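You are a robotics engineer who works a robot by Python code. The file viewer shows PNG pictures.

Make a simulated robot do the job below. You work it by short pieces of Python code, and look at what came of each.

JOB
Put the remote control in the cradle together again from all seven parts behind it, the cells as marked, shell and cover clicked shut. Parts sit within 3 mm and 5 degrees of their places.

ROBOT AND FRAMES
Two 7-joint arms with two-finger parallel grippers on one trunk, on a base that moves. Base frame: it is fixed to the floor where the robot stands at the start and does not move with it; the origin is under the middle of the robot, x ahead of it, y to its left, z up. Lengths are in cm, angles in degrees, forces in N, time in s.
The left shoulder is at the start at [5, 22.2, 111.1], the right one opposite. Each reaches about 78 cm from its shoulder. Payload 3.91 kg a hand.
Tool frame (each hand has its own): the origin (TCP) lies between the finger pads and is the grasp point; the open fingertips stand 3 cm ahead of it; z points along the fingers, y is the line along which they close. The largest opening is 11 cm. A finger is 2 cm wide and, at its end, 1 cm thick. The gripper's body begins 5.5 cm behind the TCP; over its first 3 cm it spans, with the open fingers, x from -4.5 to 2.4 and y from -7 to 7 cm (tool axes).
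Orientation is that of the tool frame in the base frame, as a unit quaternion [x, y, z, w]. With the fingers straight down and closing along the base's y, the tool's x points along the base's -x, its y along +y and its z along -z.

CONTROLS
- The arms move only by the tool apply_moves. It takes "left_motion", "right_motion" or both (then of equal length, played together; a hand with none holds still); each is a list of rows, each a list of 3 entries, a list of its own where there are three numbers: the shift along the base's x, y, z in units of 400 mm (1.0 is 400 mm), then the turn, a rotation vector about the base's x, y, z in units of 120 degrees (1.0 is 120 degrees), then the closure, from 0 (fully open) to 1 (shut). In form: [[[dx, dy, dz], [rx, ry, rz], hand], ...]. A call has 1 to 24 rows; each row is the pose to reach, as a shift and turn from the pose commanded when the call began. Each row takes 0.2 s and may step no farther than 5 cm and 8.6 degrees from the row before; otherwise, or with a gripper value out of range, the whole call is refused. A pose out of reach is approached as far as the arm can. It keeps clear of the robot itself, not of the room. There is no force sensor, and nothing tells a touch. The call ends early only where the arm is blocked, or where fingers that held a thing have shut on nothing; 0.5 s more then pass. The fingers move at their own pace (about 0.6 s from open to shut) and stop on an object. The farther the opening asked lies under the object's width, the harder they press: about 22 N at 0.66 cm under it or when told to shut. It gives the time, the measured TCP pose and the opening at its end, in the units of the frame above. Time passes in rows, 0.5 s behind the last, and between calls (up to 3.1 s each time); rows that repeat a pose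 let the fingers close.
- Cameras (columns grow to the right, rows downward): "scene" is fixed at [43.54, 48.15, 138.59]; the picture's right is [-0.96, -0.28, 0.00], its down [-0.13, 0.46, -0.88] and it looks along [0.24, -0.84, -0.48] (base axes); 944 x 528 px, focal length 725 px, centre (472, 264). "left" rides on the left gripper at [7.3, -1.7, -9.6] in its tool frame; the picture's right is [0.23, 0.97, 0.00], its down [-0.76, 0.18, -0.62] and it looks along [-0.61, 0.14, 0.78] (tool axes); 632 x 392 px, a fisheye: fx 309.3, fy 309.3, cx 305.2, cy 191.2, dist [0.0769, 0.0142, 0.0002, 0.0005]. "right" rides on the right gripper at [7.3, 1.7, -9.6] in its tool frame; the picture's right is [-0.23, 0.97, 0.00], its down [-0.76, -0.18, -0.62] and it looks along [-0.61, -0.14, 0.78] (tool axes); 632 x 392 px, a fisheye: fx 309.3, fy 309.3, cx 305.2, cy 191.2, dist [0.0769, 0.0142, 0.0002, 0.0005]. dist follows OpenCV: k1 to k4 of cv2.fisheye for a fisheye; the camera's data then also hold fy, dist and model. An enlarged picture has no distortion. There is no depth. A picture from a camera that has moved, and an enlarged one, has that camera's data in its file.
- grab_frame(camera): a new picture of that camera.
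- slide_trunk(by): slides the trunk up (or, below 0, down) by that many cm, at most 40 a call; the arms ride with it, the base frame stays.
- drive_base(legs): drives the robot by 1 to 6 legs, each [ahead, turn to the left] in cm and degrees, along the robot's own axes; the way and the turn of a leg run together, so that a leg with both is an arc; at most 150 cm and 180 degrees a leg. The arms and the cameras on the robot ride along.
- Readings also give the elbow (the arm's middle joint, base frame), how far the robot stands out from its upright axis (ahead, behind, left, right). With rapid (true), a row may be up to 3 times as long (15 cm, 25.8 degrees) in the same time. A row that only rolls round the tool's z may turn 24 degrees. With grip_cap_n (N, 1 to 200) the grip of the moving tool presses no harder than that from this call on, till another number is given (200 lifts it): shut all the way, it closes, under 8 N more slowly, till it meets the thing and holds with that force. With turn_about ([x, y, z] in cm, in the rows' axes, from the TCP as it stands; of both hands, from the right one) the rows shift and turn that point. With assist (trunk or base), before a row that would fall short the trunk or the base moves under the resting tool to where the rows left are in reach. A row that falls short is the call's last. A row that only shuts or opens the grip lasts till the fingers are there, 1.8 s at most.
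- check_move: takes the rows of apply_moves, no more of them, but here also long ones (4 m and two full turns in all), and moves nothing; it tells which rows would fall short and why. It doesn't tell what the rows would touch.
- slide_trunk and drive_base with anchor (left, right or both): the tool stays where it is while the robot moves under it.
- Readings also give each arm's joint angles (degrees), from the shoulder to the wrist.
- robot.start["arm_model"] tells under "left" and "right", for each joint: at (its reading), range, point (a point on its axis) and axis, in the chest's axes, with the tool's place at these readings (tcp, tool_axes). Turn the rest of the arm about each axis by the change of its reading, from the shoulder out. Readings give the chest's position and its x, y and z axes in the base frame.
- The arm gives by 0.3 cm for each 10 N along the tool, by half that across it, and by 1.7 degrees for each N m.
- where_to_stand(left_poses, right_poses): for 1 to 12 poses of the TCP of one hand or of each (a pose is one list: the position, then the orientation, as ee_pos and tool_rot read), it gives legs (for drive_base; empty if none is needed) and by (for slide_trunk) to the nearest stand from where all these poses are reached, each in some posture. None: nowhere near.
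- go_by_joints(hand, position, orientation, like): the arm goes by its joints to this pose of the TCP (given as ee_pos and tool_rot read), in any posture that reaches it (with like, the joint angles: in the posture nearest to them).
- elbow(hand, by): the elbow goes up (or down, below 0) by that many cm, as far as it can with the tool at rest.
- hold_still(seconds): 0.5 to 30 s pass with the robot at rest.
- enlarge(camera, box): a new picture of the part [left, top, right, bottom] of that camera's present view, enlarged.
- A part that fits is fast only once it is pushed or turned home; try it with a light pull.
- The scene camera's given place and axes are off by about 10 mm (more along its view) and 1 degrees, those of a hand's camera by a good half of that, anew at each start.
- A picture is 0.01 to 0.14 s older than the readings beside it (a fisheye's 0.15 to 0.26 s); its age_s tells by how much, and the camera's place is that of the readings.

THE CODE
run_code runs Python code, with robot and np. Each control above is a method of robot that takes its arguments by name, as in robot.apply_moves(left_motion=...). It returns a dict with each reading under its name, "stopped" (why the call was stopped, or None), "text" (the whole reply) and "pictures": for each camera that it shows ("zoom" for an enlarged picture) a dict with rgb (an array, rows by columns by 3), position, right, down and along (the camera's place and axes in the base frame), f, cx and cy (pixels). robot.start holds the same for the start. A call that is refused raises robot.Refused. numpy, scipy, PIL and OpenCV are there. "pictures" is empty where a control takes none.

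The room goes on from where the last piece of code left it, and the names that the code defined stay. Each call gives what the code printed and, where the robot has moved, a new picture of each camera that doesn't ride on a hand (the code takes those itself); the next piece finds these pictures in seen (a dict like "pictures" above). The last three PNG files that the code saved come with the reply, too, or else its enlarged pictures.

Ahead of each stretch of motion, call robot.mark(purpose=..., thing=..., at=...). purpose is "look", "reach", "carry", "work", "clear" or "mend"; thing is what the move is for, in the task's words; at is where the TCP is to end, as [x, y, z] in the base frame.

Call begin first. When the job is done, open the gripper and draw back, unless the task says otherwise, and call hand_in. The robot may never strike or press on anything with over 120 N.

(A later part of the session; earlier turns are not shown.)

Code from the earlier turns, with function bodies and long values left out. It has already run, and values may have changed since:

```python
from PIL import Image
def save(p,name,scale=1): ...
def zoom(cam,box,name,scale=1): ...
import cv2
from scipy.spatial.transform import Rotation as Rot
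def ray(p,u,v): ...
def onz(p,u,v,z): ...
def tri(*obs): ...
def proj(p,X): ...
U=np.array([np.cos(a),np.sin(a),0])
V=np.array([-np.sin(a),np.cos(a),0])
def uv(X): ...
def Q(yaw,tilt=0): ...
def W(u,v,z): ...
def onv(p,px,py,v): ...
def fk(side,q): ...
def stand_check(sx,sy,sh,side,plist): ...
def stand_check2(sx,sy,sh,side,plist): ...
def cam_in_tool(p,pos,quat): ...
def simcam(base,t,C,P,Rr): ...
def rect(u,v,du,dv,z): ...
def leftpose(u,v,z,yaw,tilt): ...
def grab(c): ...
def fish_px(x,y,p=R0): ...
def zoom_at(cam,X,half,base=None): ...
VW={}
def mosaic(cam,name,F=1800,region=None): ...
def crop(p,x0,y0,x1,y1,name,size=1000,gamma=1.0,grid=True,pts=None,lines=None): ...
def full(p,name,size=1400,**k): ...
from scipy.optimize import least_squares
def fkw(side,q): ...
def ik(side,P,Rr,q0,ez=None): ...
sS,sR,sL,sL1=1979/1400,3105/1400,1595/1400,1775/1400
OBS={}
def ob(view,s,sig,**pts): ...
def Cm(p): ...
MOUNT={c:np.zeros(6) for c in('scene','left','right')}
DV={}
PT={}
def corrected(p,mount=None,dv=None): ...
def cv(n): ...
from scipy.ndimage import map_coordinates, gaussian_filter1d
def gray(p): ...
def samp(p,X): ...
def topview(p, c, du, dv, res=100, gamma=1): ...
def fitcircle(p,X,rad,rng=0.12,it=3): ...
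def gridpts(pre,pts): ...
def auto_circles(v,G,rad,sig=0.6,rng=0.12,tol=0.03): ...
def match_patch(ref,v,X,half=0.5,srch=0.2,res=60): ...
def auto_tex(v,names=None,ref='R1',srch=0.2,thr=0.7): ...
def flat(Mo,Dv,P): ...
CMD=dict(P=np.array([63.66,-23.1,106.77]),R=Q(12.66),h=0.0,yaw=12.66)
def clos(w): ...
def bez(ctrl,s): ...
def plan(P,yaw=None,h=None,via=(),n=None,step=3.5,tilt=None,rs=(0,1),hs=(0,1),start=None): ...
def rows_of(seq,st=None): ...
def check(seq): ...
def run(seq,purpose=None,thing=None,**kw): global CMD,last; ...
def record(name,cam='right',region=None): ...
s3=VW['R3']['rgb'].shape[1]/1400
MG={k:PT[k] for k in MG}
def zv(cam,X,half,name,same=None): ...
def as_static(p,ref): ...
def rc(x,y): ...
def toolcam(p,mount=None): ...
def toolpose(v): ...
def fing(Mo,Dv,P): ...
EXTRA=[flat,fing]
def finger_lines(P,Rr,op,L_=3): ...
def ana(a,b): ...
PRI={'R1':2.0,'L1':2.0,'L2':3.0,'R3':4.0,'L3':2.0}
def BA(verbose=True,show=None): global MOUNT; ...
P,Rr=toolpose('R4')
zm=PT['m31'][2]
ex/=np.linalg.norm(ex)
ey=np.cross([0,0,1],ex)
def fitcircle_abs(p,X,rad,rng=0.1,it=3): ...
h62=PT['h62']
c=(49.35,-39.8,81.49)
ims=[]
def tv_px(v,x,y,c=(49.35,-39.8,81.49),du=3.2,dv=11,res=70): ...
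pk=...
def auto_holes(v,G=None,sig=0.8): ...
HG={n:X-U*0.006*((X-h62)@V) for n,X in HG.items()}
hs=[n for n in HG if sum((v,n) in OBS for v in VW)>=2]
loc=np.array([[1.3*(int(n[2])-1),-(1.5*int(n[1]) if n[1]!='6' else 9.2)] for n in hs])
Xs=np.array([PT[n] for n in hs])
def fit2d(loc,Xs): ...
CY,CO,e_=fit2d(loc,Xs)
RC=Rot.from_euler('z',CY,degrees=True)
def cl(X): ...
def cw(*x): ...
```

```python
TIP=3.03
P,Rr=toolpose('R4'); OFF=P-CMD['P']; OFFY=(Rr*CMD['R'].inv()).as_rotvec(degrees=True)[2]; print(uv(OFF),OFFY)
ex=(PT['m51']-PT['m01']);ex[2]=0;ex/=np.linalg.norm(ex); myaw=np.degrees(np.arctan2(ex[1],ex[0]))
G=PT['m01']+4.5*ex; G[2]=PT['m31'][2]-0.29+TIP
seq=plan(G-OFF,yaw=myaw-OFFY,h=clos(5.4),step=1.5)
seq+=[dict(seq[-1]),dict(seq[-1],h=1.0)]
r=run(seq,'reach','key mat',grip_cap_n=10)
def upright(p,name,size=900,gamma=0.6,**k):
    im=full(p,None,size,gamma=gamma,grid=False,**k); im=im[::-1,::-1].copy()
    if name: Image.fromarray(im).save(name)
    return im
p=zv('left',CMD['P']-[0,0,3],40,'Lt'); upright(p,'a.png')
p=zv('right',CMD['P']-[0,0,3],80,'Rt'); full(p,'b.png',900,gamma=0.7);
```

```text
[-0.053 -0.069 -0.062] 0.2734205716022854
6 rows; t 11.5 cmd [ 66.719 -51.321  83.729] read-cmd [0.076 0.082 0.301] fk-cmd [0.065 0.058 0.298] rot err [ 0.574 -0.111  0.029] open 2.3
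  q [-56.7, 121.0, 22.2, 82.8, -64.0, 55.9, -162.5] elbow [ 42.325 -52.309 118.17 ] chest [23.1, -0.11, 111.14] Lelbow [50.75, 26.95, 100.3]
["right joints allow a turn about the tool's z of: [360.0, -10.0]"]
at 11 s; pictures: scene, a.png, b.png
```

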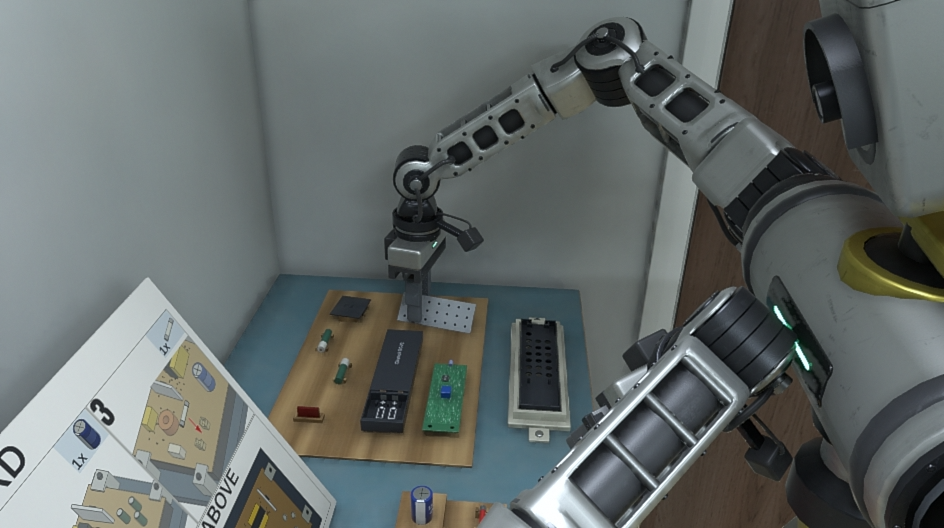

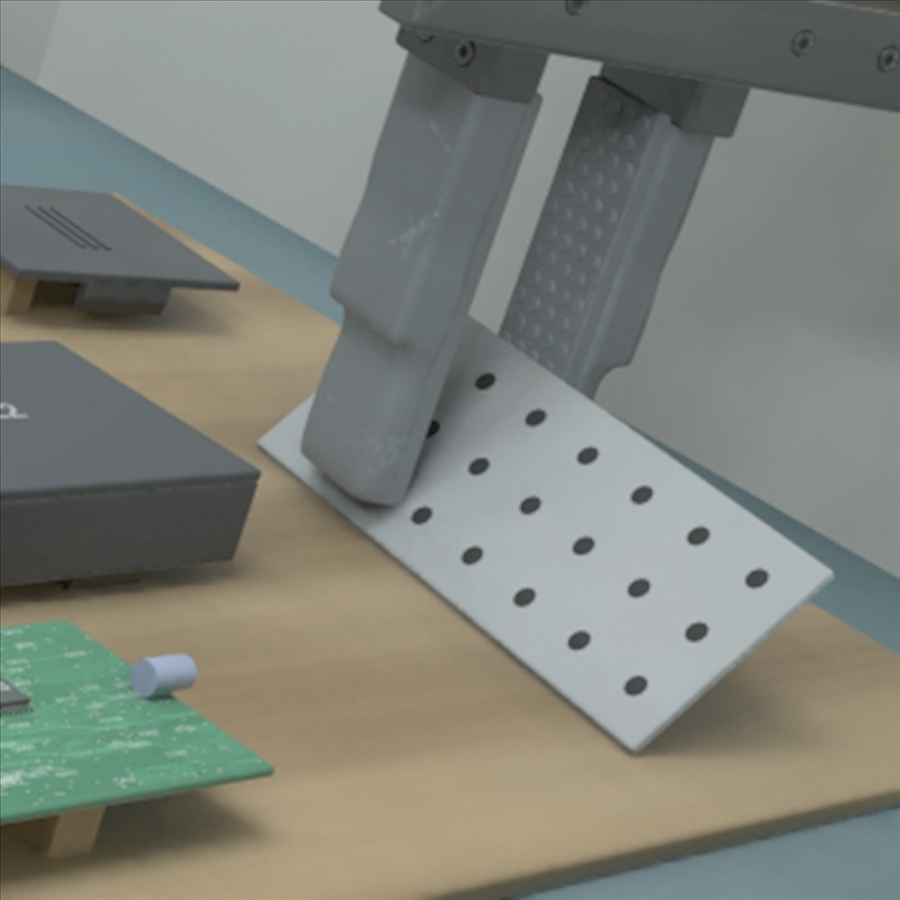

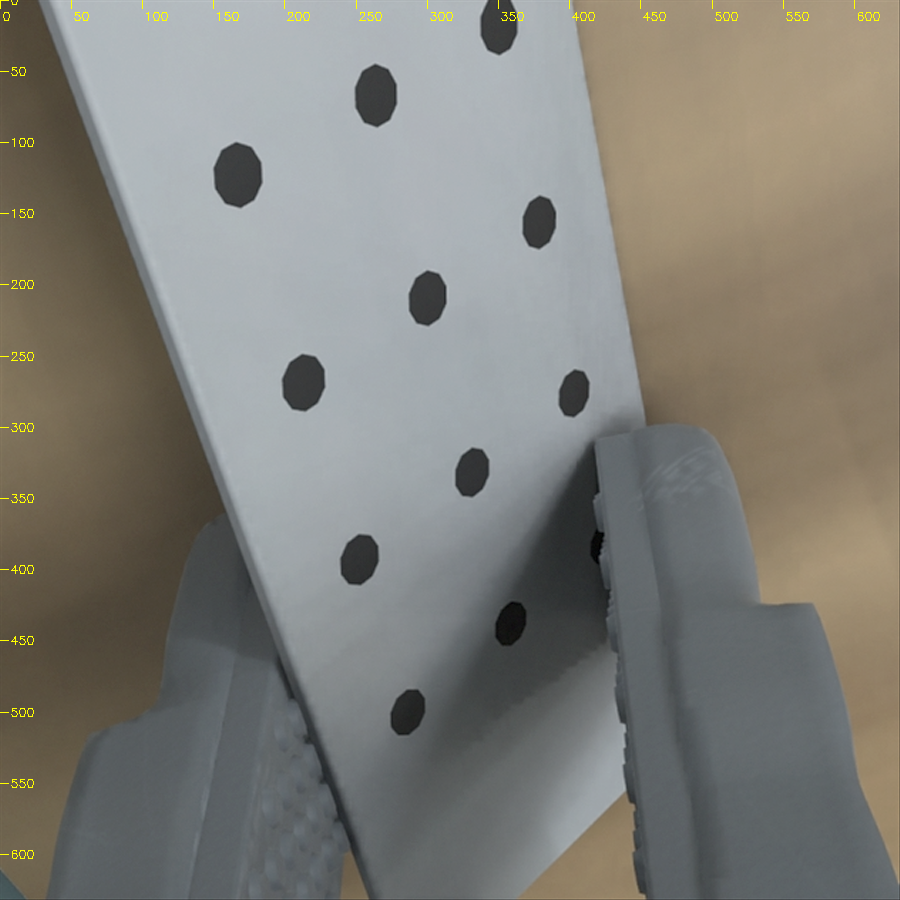

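```python
seq=[dict(CMD,P=CMD['P']+[0,0,dz],h=clos(w)) for w,dz in [(2.7,0.15),(3.2,0.2),(3.7,0.2),(4.2,0.2),(4.8,0.2),(5.5,0.2),(6.6,0.2)]]
r=run(seq,'mend','key mat'); r=robot.hold_still(seconds=0.5)
m=record('R5',region=(130,0,480,280)); full(m,'b.png',gamma=0.7)
p=zv('left',CMD['P']-[0,0,3],40,'L5'); upright(p,'a.png');
```

```text
7 rows; t 13.8 cmd [ 66.719 -51.321  83.929] read-cmd [ 0.054  0.169 -0.079] fk-cmd [ 0.017 -0.044 -0.032] rot err [ 0.001 -0.115  0.029] open 6.54
  q [-56.7, 121.3, 21.8, 83.0, -64.6, 55.6, -161.9] elbow [ 42.376 -52.218 118.42 ] chest [23.18, 0.15, 111.21] Lelbow [50.75, 26.95, 100.3]
["right joints allow a turn about the tool's z of: [360.0, -10.0]"]
at 14 s; pictures: scene, b.png, a.png
```

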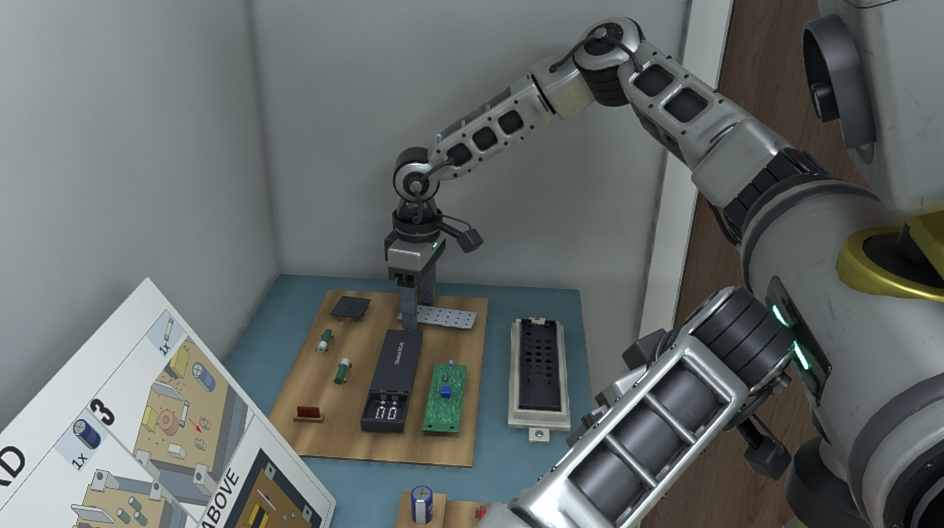

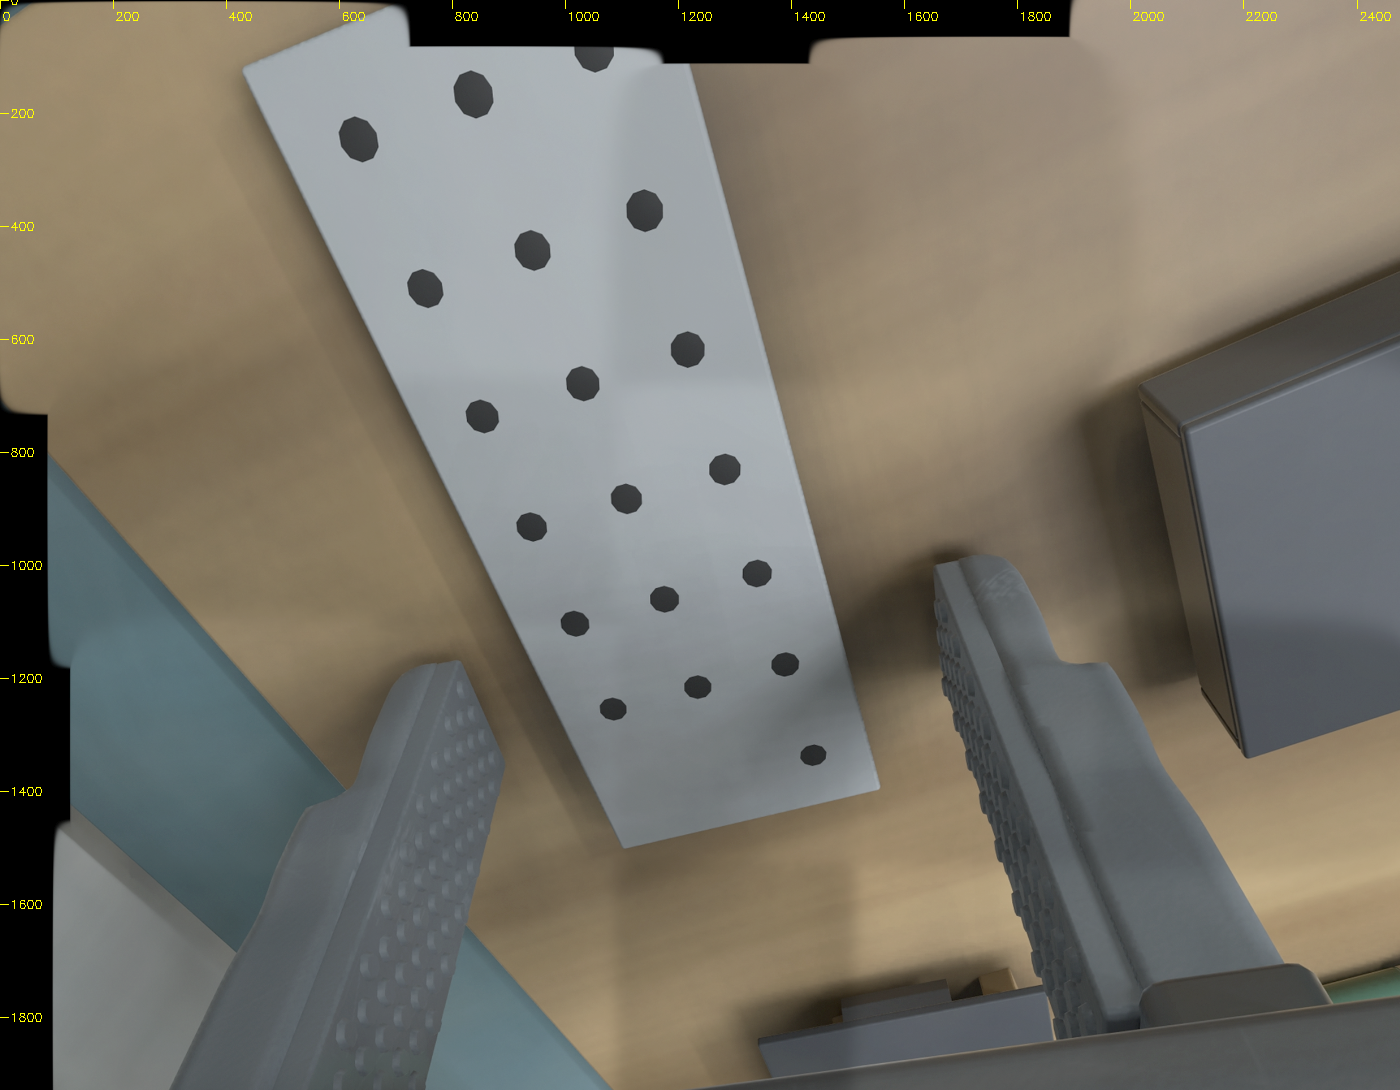

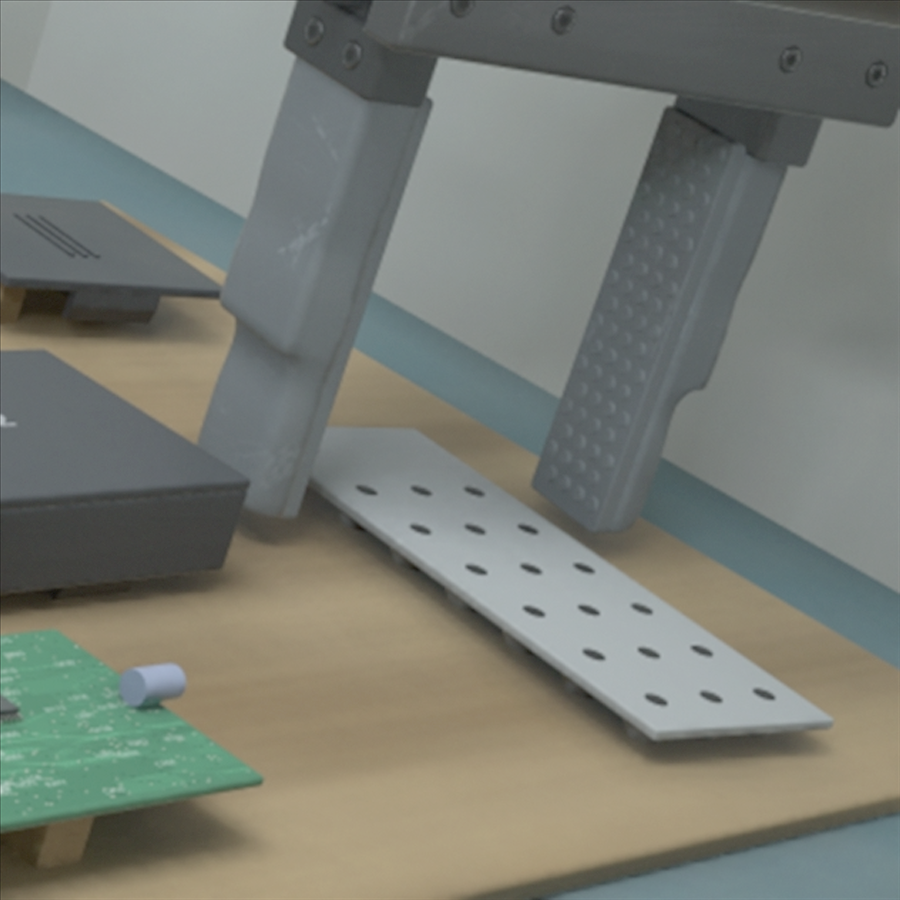

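```python
ML={f'm{i}{j}':np.array([(1.5*i if i<6 else 9.2),1.3*(j-1),0]) for i in range(7) for j in range(3) if i<6 or j==2}
def relcam(p,P,Rr):
    q=dict(p); q['position']=Rr.inv().apply(p['position']-P)
    for k in('right','down','along'): q[k]=Rr.inv().apply(p[k])
    return q
def pnp(obs,P0,R0_):
    def f(x):
        Rr=Rot.from_rotvec(x[3:])*R0_; return np.concatenate([(proj(p,P0+x[:3]+Rr.apply(np.array(Xl,float)))-np.array(px)).ravel() for p,Xl,px in obs])
    s=least_squares(f,np.zeros(6)); s=least_squares(f,s.x,loss='soft_l1'); return P0+s.x[:3],Rot.from_rotvec(s.x[3:])*R0_,np.sqrt(np.mean(s.fun**2))
def dots_obs(p,P,Rr,rng=0.12):
    q=relcam(p,P,Rr); Xl=[];px=[]
    for n,X in ML.items():
        r_=fitcircle(q,X.astype(float),0.197,rng)
        if r_ is not None and r_[2]<0.012 and abs(r_[1]-0.195)<0.02: Xl.append(X);px.append(proj(q,r_[0])[0])
    return p,Xl,px
def fit_mat(cams,P,Rr):
    for _ in range(2):
        o=[dots_obs(p,P,Rr) for p in cams]; o=[a for a in o if len(a[1])]; P,Rr,e=pnp(o,P,Rr)
    print('dots',[len(a[1]) for a in o],'rms',round(e,2)); return P,Rr
s5=VW['R5']['rgb'].shape[1]/1400; gray(VW['R5']); tc=toolcam(VW['R5'])
Pm,Rm_,e=pnp([(tc,[ML[k] for k in['m00','m12','m50','m62']],np.array([(358,139),(645,210),(613,709),(813,755)])*s5)],np.array([7,0,3.]),Q(0))
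Pm,Rm_=fit_mat([tc],Pm,Rm_); print(Pm,(Rm_*Q(0).inv()).as_rotvec(degrees=True),Pm+Rm_.apply([4.5,0,0]),Pm+Rm_.apply([7.3,0,0]))
print(uv(tri((cv('S2'),223*sS,607*sS),(cv('L1'),1047*sL1,556*sL1))[0]),uv(tri((cv('S2'),100*sS,601*sS),(cv('L1'),1081*sL1,708*sL1))[0]))
```

```text
dots [18] rms 0.17
[ 7.291 -0.729  2.901] [-0.122  0.078 -4.536] [ 2.805 -0.373  2.907] [ 0.014 -0.152  2.911]
[ 74.897 -27.106  80.352] [ 78.438 -27.127  80.241]
at 14 s; pictures: none, as the robot has not moved
```

```python
g=Pm+Rm_.apply([4.5,0,0]); tgt=CMD['P']+CMD['R'].apply([g[0],g[1],0])+[0,0,-0.42]
seq=plan(tgt,yaw=CMD['yaw']+4.5,h=clos(5.2),via=[tgt+[0,0,0.5]],n=4)
seq+=[dict(seq[-1],h=clos(w)) for w in (4.7,4.3,3.85)]
r=run(seq,'mend','key mat',grip_cap_n=7)
m=record('R6',region=(200,60,410,280)); full(m,'b.png',1000,gamma=0.7)
p=zv('left',CMD['P']-[0,0,3],40,'L6'); upright(p,'a.png')
gray(m); Pm,Rm_=fit_mat([toolcam(m)],np.array([4.5,0,2.48]),Q(0)); print(Pm,(Rm_*Q(0).inv()).as_rotvec(degrees=True))
```

```text
7 rows; t 16.5 cmd [ 63.897 -51.115  83.509] read-cmd [-0.009  0.158 -0.019] fk-cmd [-0.035 -0.064 -0.013] rot err [ 0.01  -0.229 -0.115] open 4.26
  q [-50.8, 116.6, 17.5, 90.4, -70.3, 55.0, -162.5] elbow [ 39.862 -53.17  118.39 ] chest [23.18, 0.15, 111.21] Lelbow [50.75, 26.95, 100.3]
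["right joints allow a turn about the tool's z of: [360.0, -10.0]"]
dots [18] rms 0.16
[ 4.529 -0.001  2.542] [-0.227  0.191  0.087]
at 17 s; pictures: scene, b.png, a.png
```

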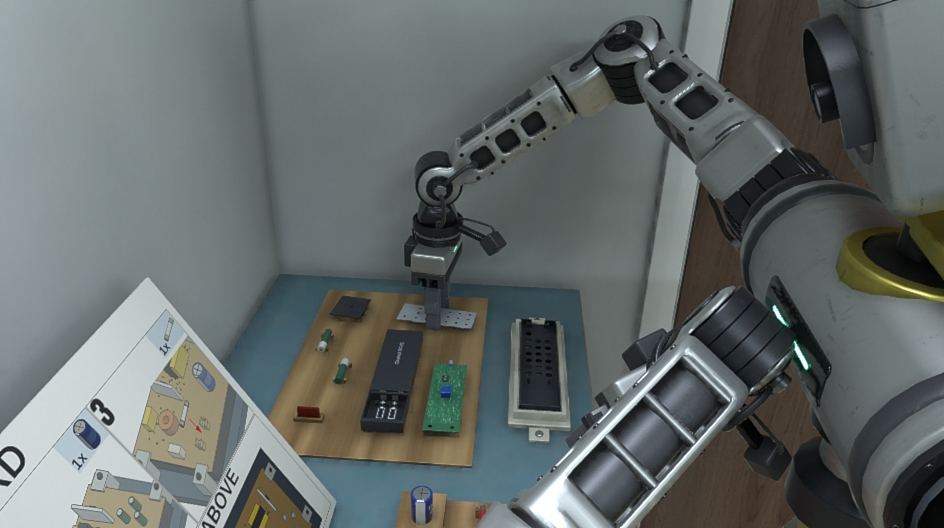

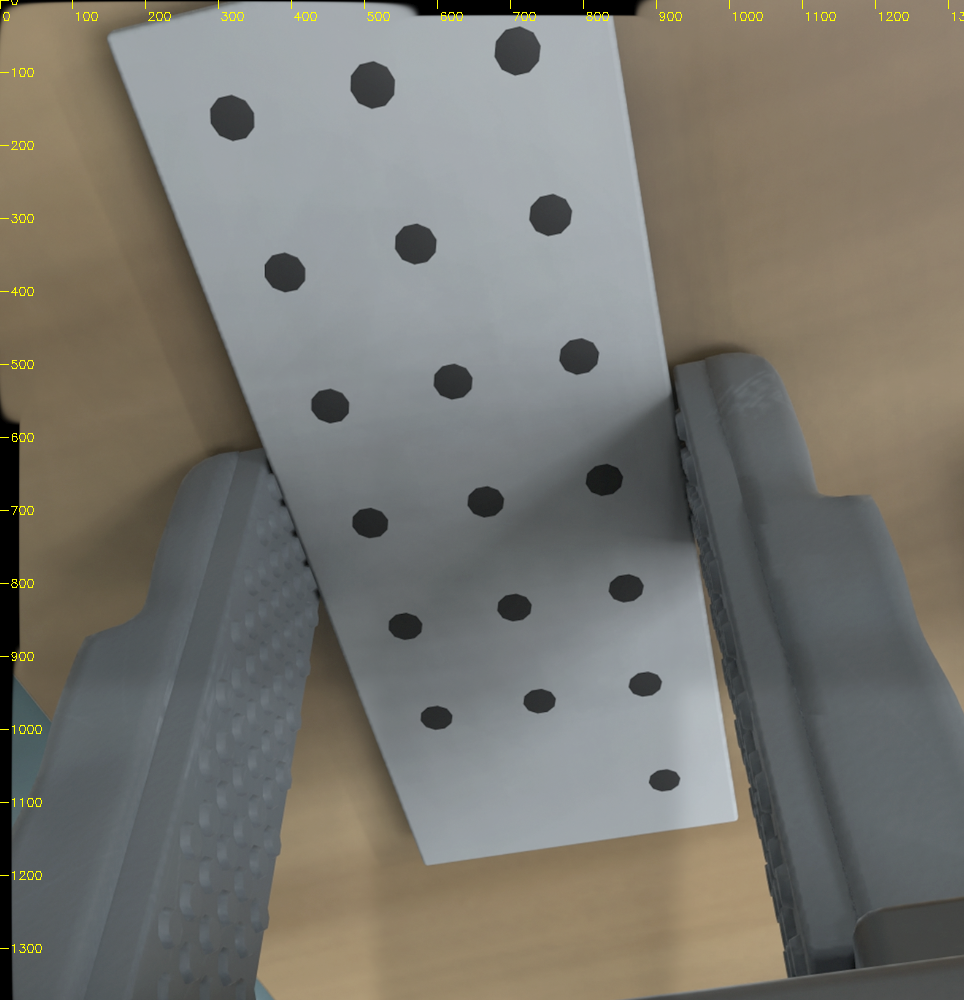

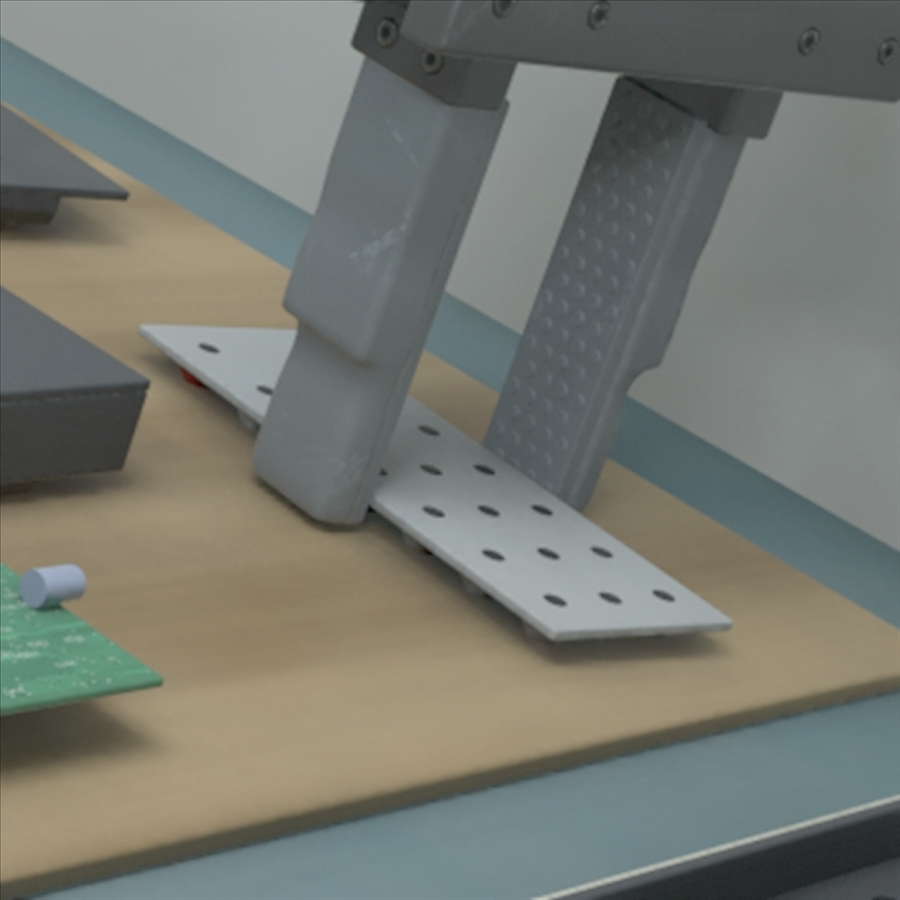

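```python
OFF=W(-0.03,-0.05,-0.03); OFFY=0.05
tgt=cw(0,-4.53,2.4+2.54)-OFF
seq=[dict(CMD,P=CMD['P']+[0,0,0.15])]
seq+=plan(tgt,yaw=CY-90-OFFY,via=[CMD['P']+[0,0,7],tgt+[0,0,4]],step=2.4,rs=(0.15,0.95),start=seq[-1])
r=run(seq,'carry','key mat'); r=robot.hold_still(seconds=0.5)
m=record('R7',region=(170,0,450,280)); full(m,'b.png',1200,gamma=0.6)
p=zv('left',cw(0,-3,1),62,'L7'); upright(p,'a.png')
p=zv('scene',cw(0,-4,1),60,'S7','S2'); full(p,'c.png',1400,gamma=0.6)
gray(m); Pm,Rm_=fit_mat([toolcam(m)],Pm,Rm_); print(Pm,(Rm_*Q(0).inv()).as_rotvec(degrees=True))
```

```text
16 rows; t 20.1 cmd [ 49.347 -42.269  86.462] read-cmd [-0.267 -0.088  0.168] fk-cmd [-0.198 -0.104  0.045] rot err [-0.071 -0.09  -0.278] open 4.26
  q [-1.6, 116.7, -27.8, 133.6, -88.6, 50.9, -53.4] elbow [ 29.922 -54.189 123.9  ] chest [23.18, 0.15, 111.21] Lelbow [50.75, 26.95, 100.3]
["right joints allow a turn about the tool's z of: [240.0, -110.0]"]
dots [19] rms 0.11
[ 4.528 -0.003  2.544] [-0.162  0.168  0.069]
at 21 s; pictures: scene, b.png, a.png, c.png
```

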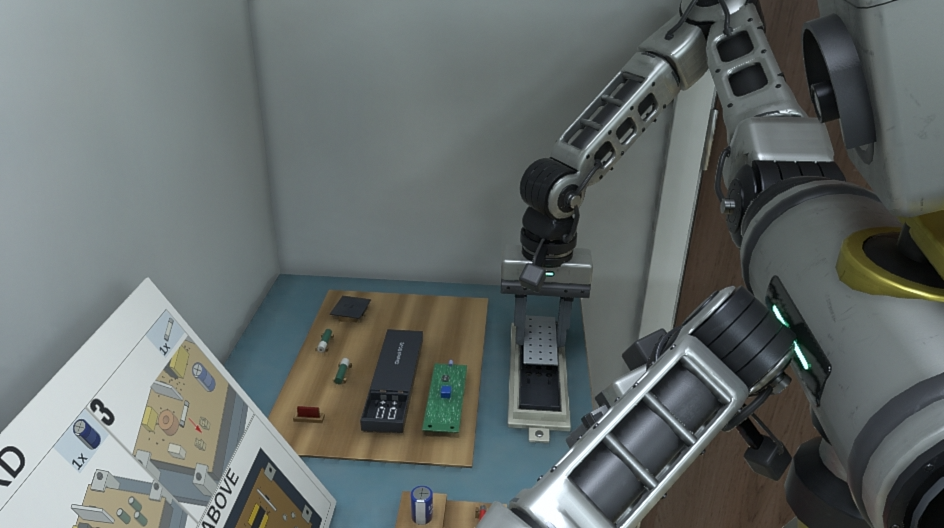

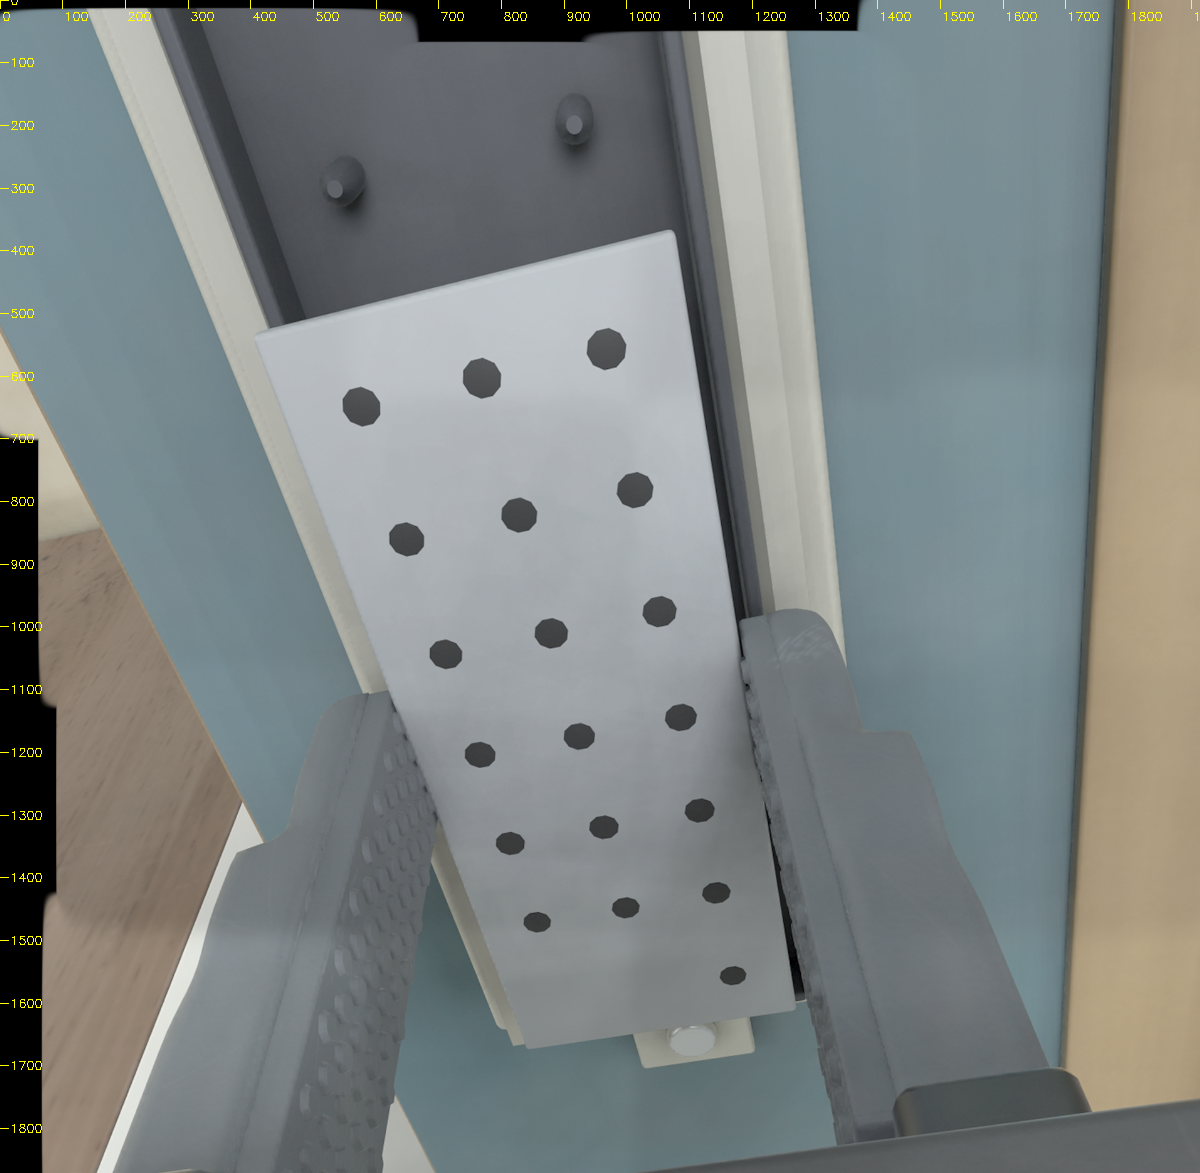

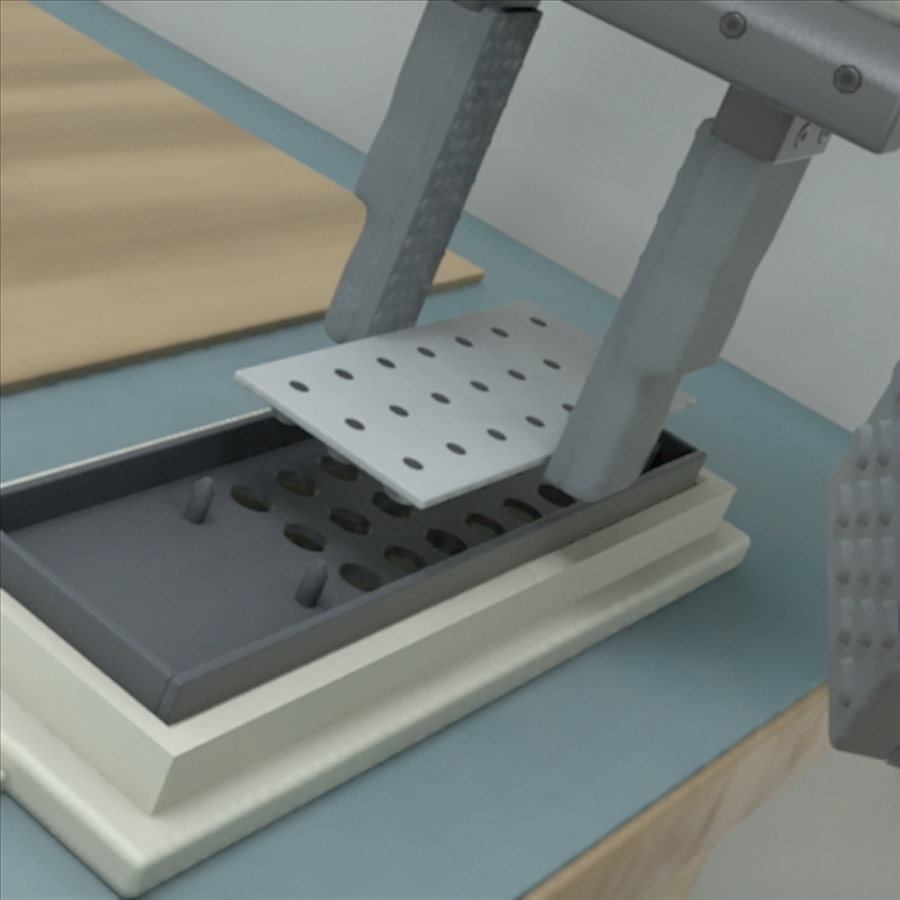

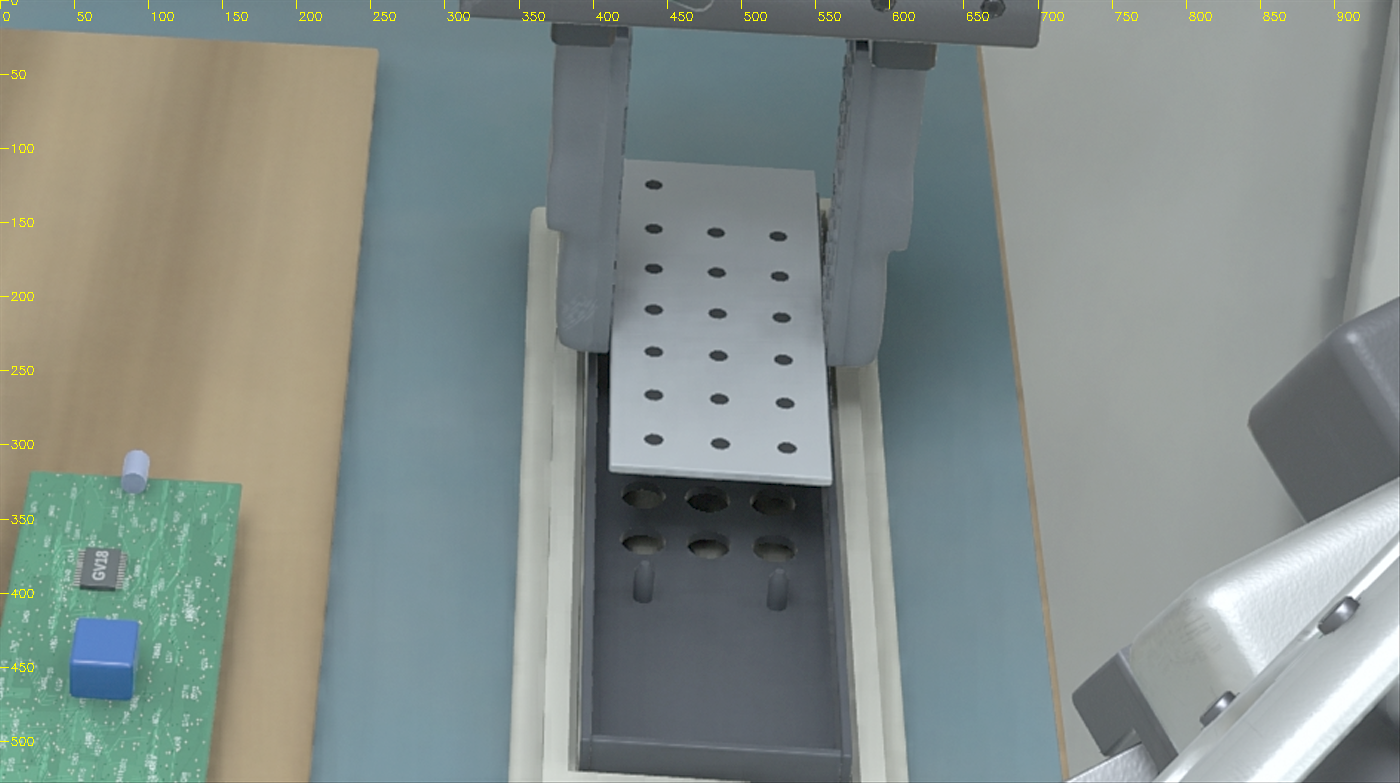

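```python
s7=VW['R7']['rgb'].shape[1]/1200
ob('R7',s7,1.5,pinA=(574,124.5),pinB=(335,188.5))
ob('R7',s7,4,scf=(692,1040))
def obu(view,size,sig,**pts):
    s=VW[view]['rgb'].shape[1]/size
    for k,(x,y) in pts.items(): OBS[(view,k)]=((size-1-x)*s,(size-1-y)*s,sig)
obu('L7',900,1.5,h02=(250,497),h01=(304,536),h00=(360,577),pinA=(207,479),pinB=(320,563),crB=(175,756),n00=(413,463),n02=(298,386),n62=(538,321))
ob('S7',944/1400,1,n00=(787,448),n02=(653,439),n62=(653,184),n50=(778,236))
ob('R7',s7,1.5,n00=(361,407),n02=(606,349),n62=(733,975),n50=(537,922))
BA(False)
def fit3d(A,B):
    A=np.array(A);B=np.array(B); Rr=Rot.align_vectors(B-B.mean(0),A-A.mean(0))[0]; return B.mean(0)-Rr.apply(A.mean(0)),Rr
ks=['00','02','62','50']; Pw,Rw=fit3d([ML['m'+k] for k in ks],[PT['n'+k] for k in ks])
HG={n:PT[n] for n in HG}
for v in['R7','S7','L7']: auto_circles(v,{'n'+k[1:]:Pw+Rw.apply(X) for k,X in ML.items()},0.195)
auto_holes('L7',{n:HG[n] for n in['h00','h01','h02','h10','h11','h12','h20','h30','h40']})
BA(show=['R7','S7','L7','R4'])
def refit_cradle():
    global CY,CO,RC
    CY,CO,e_=fit2d(loc,np.array([PT[n] for n in hs])); RC=Rot.from_euler('z',CY,degrees=True); print('cradle',CY,uv(CO),e_)
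refit_cradle()
Pw,Rw=fit_mat([cv(v) for v in['R7','S7','L7']],Pw,Rw); print('mat in cradle',cl(Pw),cl(Pw+Rw.apply([4.5,0,0])),cl(Pw+Rw.apply([9,0,0])),(RC.inv()*Rw*Rot.from_euler('z',90,degrees=True)).as_rotvec(degrees=True))
P,Rr=toolpose('R7'); print(uv(P-CMD['P']),(Rr*CMD['R'].inv()).as_rotvec(degrees=True))
for n in pk: print(n,cl(PT[n]))
```

```text
R7 n00 19 [0.198 0.002]
S7 n00 19 [0.186 0.004]
L7 n00 15 [0.187 0.008]
L7 1 [0.411 0.012]
L7 19 med px 0.12 max 1.1 pinB dv [-0.001  0.01   0.004 -0.004  0.001  0.   ]
R4 22 med px 0.06 max 0.9 f3b dv [-0.098 -0.046  0.023  0.008 -0.012 -0.018]
R7 22 med px 0.02 max 1.4 scf dv [ 0.029  0.015 -0.048  0.015 -0.001  0.014]
S7 19 med px 0.06 max 0.1 n02 dv [ 0.003  0.001  0.001 -0.001  0.007  0.005]
scene [-0.3   -0.06  -0.232 -0.174 -0.13  -1.462] sd [0.173 0.143 0.189 0.086 0.109 0.091]
left [-0.079  0.417 -0.003 -0.371 -0.3   -0.145] sd [0.093 0.103 0.091 0.097 0.102 0.088]
right [-0.025 -0.518 -0.077  0.478 -0.009 -0.323] sd [0.029 0.025 0.027 0.089 0.097 0.078]
cradle 12.979325194928261 [ 49.251 -37.792  81.526] 0.01677050441817629
dots [19, 19, 15] rms 0.16
mat in cradle [-0.062  0.003  2.459] [-0.072 -4.497  2.443] [-0.082 -8.997  2.428] [ 0.195 -0.232 -0.131]
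[-0.118 -0.052  0.047] [-0.134 -0.071 -0.008]
rimA [2.461 7.218 0.844]
rimB [-2.463  7.214  0.847]
rimC [ -2.492 -11.699   0.836]
rimD [  2.49  -11.737   0.764]
pinA [1.305 1.768 0.815]
pinB [-1.283  1.767  0.804]
gdA [  1.547 -10.803   0.572]
gdB [ -1.544 -10.821   0.544]
gdA2 [  0.81  -10.81    0.553]
crB [-3.139  7.877  0.291]
at 21 s; pictures: none, as the robot has not moved
```

```python
seq=plan(CMD['P']+RC.apply([0.07,0,-1.02]),yaw=CMD['yaw']+0.13,n=3); seq+=[seq[-1]]
r=run(seq,'carry','key mat')
m=record('R8',region=(170,0,450,280)); gray(m)
p=zv('left',cw(0,-3,1),62,'L8'); upright(p,'a.png'); gray(p)
p=zv('scene',cw(0,-4,1),60,'S8','S2'); gray(p)
def track(ref,v,names,half=12,srch=14,thr=0.8):
    A,B=VW[ref],VW[v]; s=B['f']/A['f']; h,w=B['rgb'].shape[:2]
    M_=np.array([[s,0,B['cx']-s*A['cx']],[0,s,B['cy']-s*A['cy']]]); Aw=cv2.warpAffine(gray(A),M_,(w,h)); out={}
    for n,px in names.items():
        c=M_@np.r_[px,1]
        if min(c[0],c[1],w-c[0],h-c[1])<half+srch: continue
        a=cv2.getRectSubPix(Aw,(2*half+1,)*2,tuple(map(float,c))); b=cv2.getRectSubPix(gray(B),(2*(half+srch)+1,)*2,tuple(map(float,c)))
        if a.min()<1: continue
        cc=cv2.matchTemplate(b,a,cv2.TM_CCOEFF_NORMED); i,j=np.unravel_index(cc.argmax(),cc.shape)
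        if cc[i,j]<thr or min(i,j)==0 or max(i,j)==2*srch: continue
        di=0.5*(cc[i-1,j]-cc[i+1,j])/(cc[i-1,j]-2*cc[i,j]+cc[i+1,j]); dj=0.5*(cc[i,j-1]-cc[i,j+1])/(cc[i,j-1]-2*cc[i,j]+cc[i,j+1])
        out[n]=c+[j+dj-srch,i+di-srch]
    return out
# static marks for the parked left camera (pixels in L2, with heights)
LM={'base_near':(571,118,79.95),'tab1':(744,164,79.95),'tab2':(823,243,80.1),'screw':(741,238,80.45),'base2':(815,362,80.6),'wall':(538,225,81.8),'basefar':(105,388,80.5),'wallfar':(114,431,81.8),'bc':(306,589,80.2),'bc2':(1211,371,80.0),'wall2':(755,406,81.8)}
def reg_left(v):
    px={n:np.array(a[:2])*sL for n,a in LM.items()}; got=track('L2',v,px,half=16,srch=18,thr=0.9)
    X=np.array([onz(cv('L2'),*px[n],LM[n][2]) for n in got]); o=np.array(list(got.values()))
    ref=cv('L7'); base=dict(VW[v],**{k:VW['L7'][k] for k in('position','right','down','along')})
    def f(d): return np.r_[(proj(corrected(base,dv=DV['L7']+d),X)-o).ravel()/0.5,d/[.05,.05,.05,.1,.1,.1]]
    s=least_squares(f,np.zeros(6),loss='soft_l1'); print(v,'marks',list(got),'shift',s.x,'res',np.abs(s.fun[:-6]).max().round(2)/2)
    return corrected(base,dv=DV['L7']+s.x)
cl8=reg_left('L8')
Pw,Rw=fit_mat([cv('S8'),cl8],Pw+RC.apply([0.07,0,-1.02]),Rw); print('mat in cradle',cl(Pw),cl(Pw+Rw.apply([4.5,0,0])),cl(Pw+Rw.apply([9,0,0])),(RC.inv()*Rw*Rot.from_euler('z',90,degrees=True)).as_rotvec(degrees=True))
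full(m,'b.png',1200,gamma=0.6);
```

```text
4 rows; t 21.5 cmd [ 49.417 -42.268  85.442] read-cmd [-0.058 -0.028  0.168] fk-cmd [-0.15  -0.111  0.09 ] rot err [ 0.     0.    -0.158] open 4.26
  q [-3.8, 114.8, -26.8, 132.8, -90.8, 51.2, -52.3] elbow [ 30.391 -54.477 122.82 ] chest [23.19, 0.14, 111.21] Lelbow [50.75, 26.95, 100.3]
["right joints allow a turn about the tool's z of: [220.0, -120.0]"]
L8 marks ['wall', 'basefar', 'bc'] shift [ 0.009 -0.031 -0.018 -0.021  0.032  0.047] res 1.3
dots [19] rms 0.04
mat in cradle [0.096 0.025 1.518] [ 0.087 -4.475  1.496] [ 0.079 -8.975  1.475] [ 0.274 -0.243 -0.11 ]
at 22 s; pictures: scene, a.png, b.png
```

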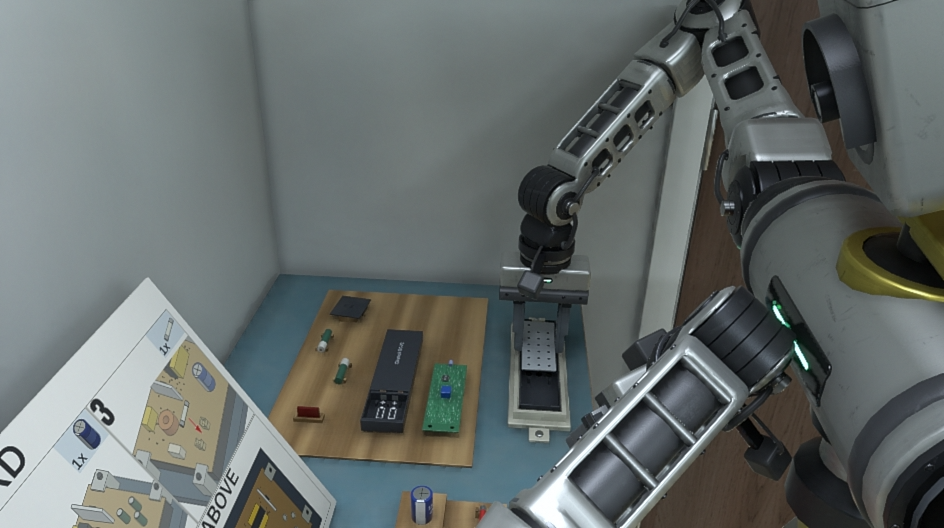

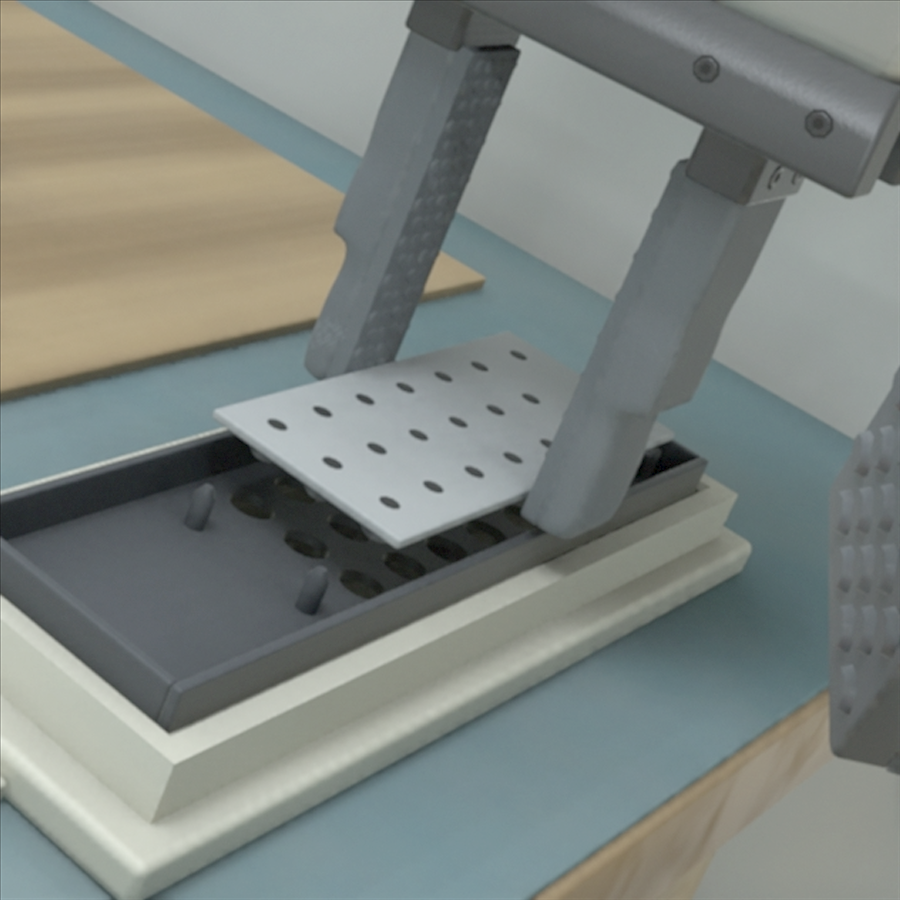

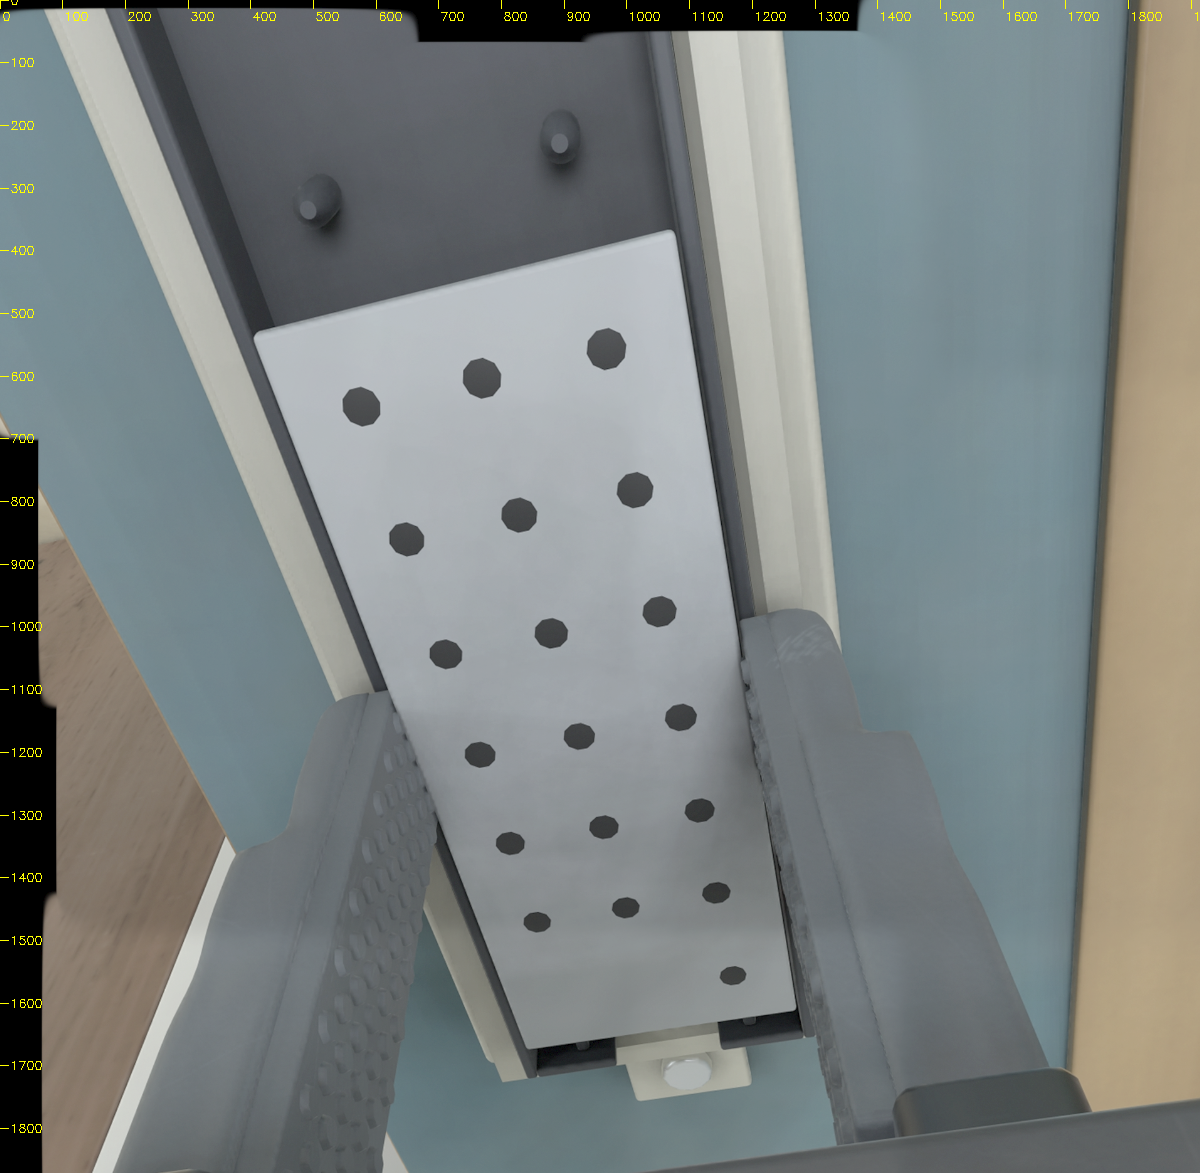

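```python
def tool_from_points(v,pts,sig_rot=0.15,verbose=True):
    # tool pose from static world points seen by the right camera; rotation held near the commanded one
    tc=toolcam(VW[v]); c=VW[v].get('cmd',CMD); X=np.array([p[0] for p in pts]); o=np.array([p[1] for p in pts],float)
    def f(x):
        Rr=Rot.from_rotvec(x[3:],degrees=True)*c['R']
        return np.r_[(proj(tc,Rr.inv().apply(X-c['P']-x[:3]))-o).ravel()/1.5,x[3:]/sig_rot,x[:3]/0.3]
    s=least_squares(f,np.zeros(6))
    if verbose: print('tool-cmd (cradle axes)',RC.inv().apply(s.x[:3]),'rot',RC.inv().apply(s.x[3:]),'res px',(s.fun[:-6]*1.5).round(1))
    return c['P']+s.x[:3],Rot.from_rotvec(s.x[3:],degrees=True)*c['R']
P,Rr=tool_from_points('R8',[(PT['pinA'],np.array([559.5,143])*s7),(PT['pinB'],np.array([308.5,209.5])*s7),(PT['scf'],np.array([687,1073])*s7)],0.3)
Pm,Rm_=fit_mat([toolcam(VW['R8'])],Pm,Rm_)
for x in(0,4.5,9): print(cl(P+Rr.apply(Pm+Rm_.apply([x,0,0]))))
```

```text
tool-cmd (cradle axes) [-0.035 -0.022  0.263] rot [-0.118  0.008 -0.103] res px [-0.1  0.   0.1 -0.1 -0.1  0.2]
dots [19] rms 0.11
[0.083 0.023 1.629]
[ 0.077 -4.477  1.623]
[ 0.071 -8.977  1.617]
at 22 s; pictures: none, as the robot has not moved
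```

```python
seq=plan(CMD['P']+RC.apply([-0.08,-0.02,-0.1]),yaw=CMD['yaw']+0.08,n=1); seq+=[seq[-1]]
r=run(seq,'carry','key mat')
p=zv('scene',cw(0,-4,1),60,'S9','S2'); gray(p)
Pw,Rw=fit_mat([cv('S9')],Pw+RC.apply([-0.06,0,-0.1]),Rw); print('mat in cradle',cl(Pw),cl(Pw+Rw.apply([4.5,0,0])),cl(Pw+Rw.apply([9,0,0])),(RC.inv()*Rw*Rot.from_euler('z',90,degrees=True)).as_rotvec(degrees=True))
```

```text
2 rows; t 22.0 cmd [ 49.337 -42.289  85.342] read-cmd [ 0.022 -0.007  0.218] fk-cmd [-0.02  -0.05   0.133] rot err [-0.161 -0.019 -0.166] open 4.26
  q [-3.9, 114.6, -26.7, 132.8, -91.1, 51.2, -52.2] elbow [ 30.602 -54.4   122.71 ] chest [23.17, 0.16, 111.22] Lelbow [50.75, 26.95, 100.3]
["right joints allow a turn about the tool's z of: [220.0, -120.0]"]
dots [19] rms 0.04
mat in cradle [ 0.101 -0.019  1.386] [ 0.093 -4.519  1.369] [ 0.085 -9.019  1.352] [ 0.217 -0.27  -0.105]
at 22 s; pictures: scene, 274_zoom.png
```

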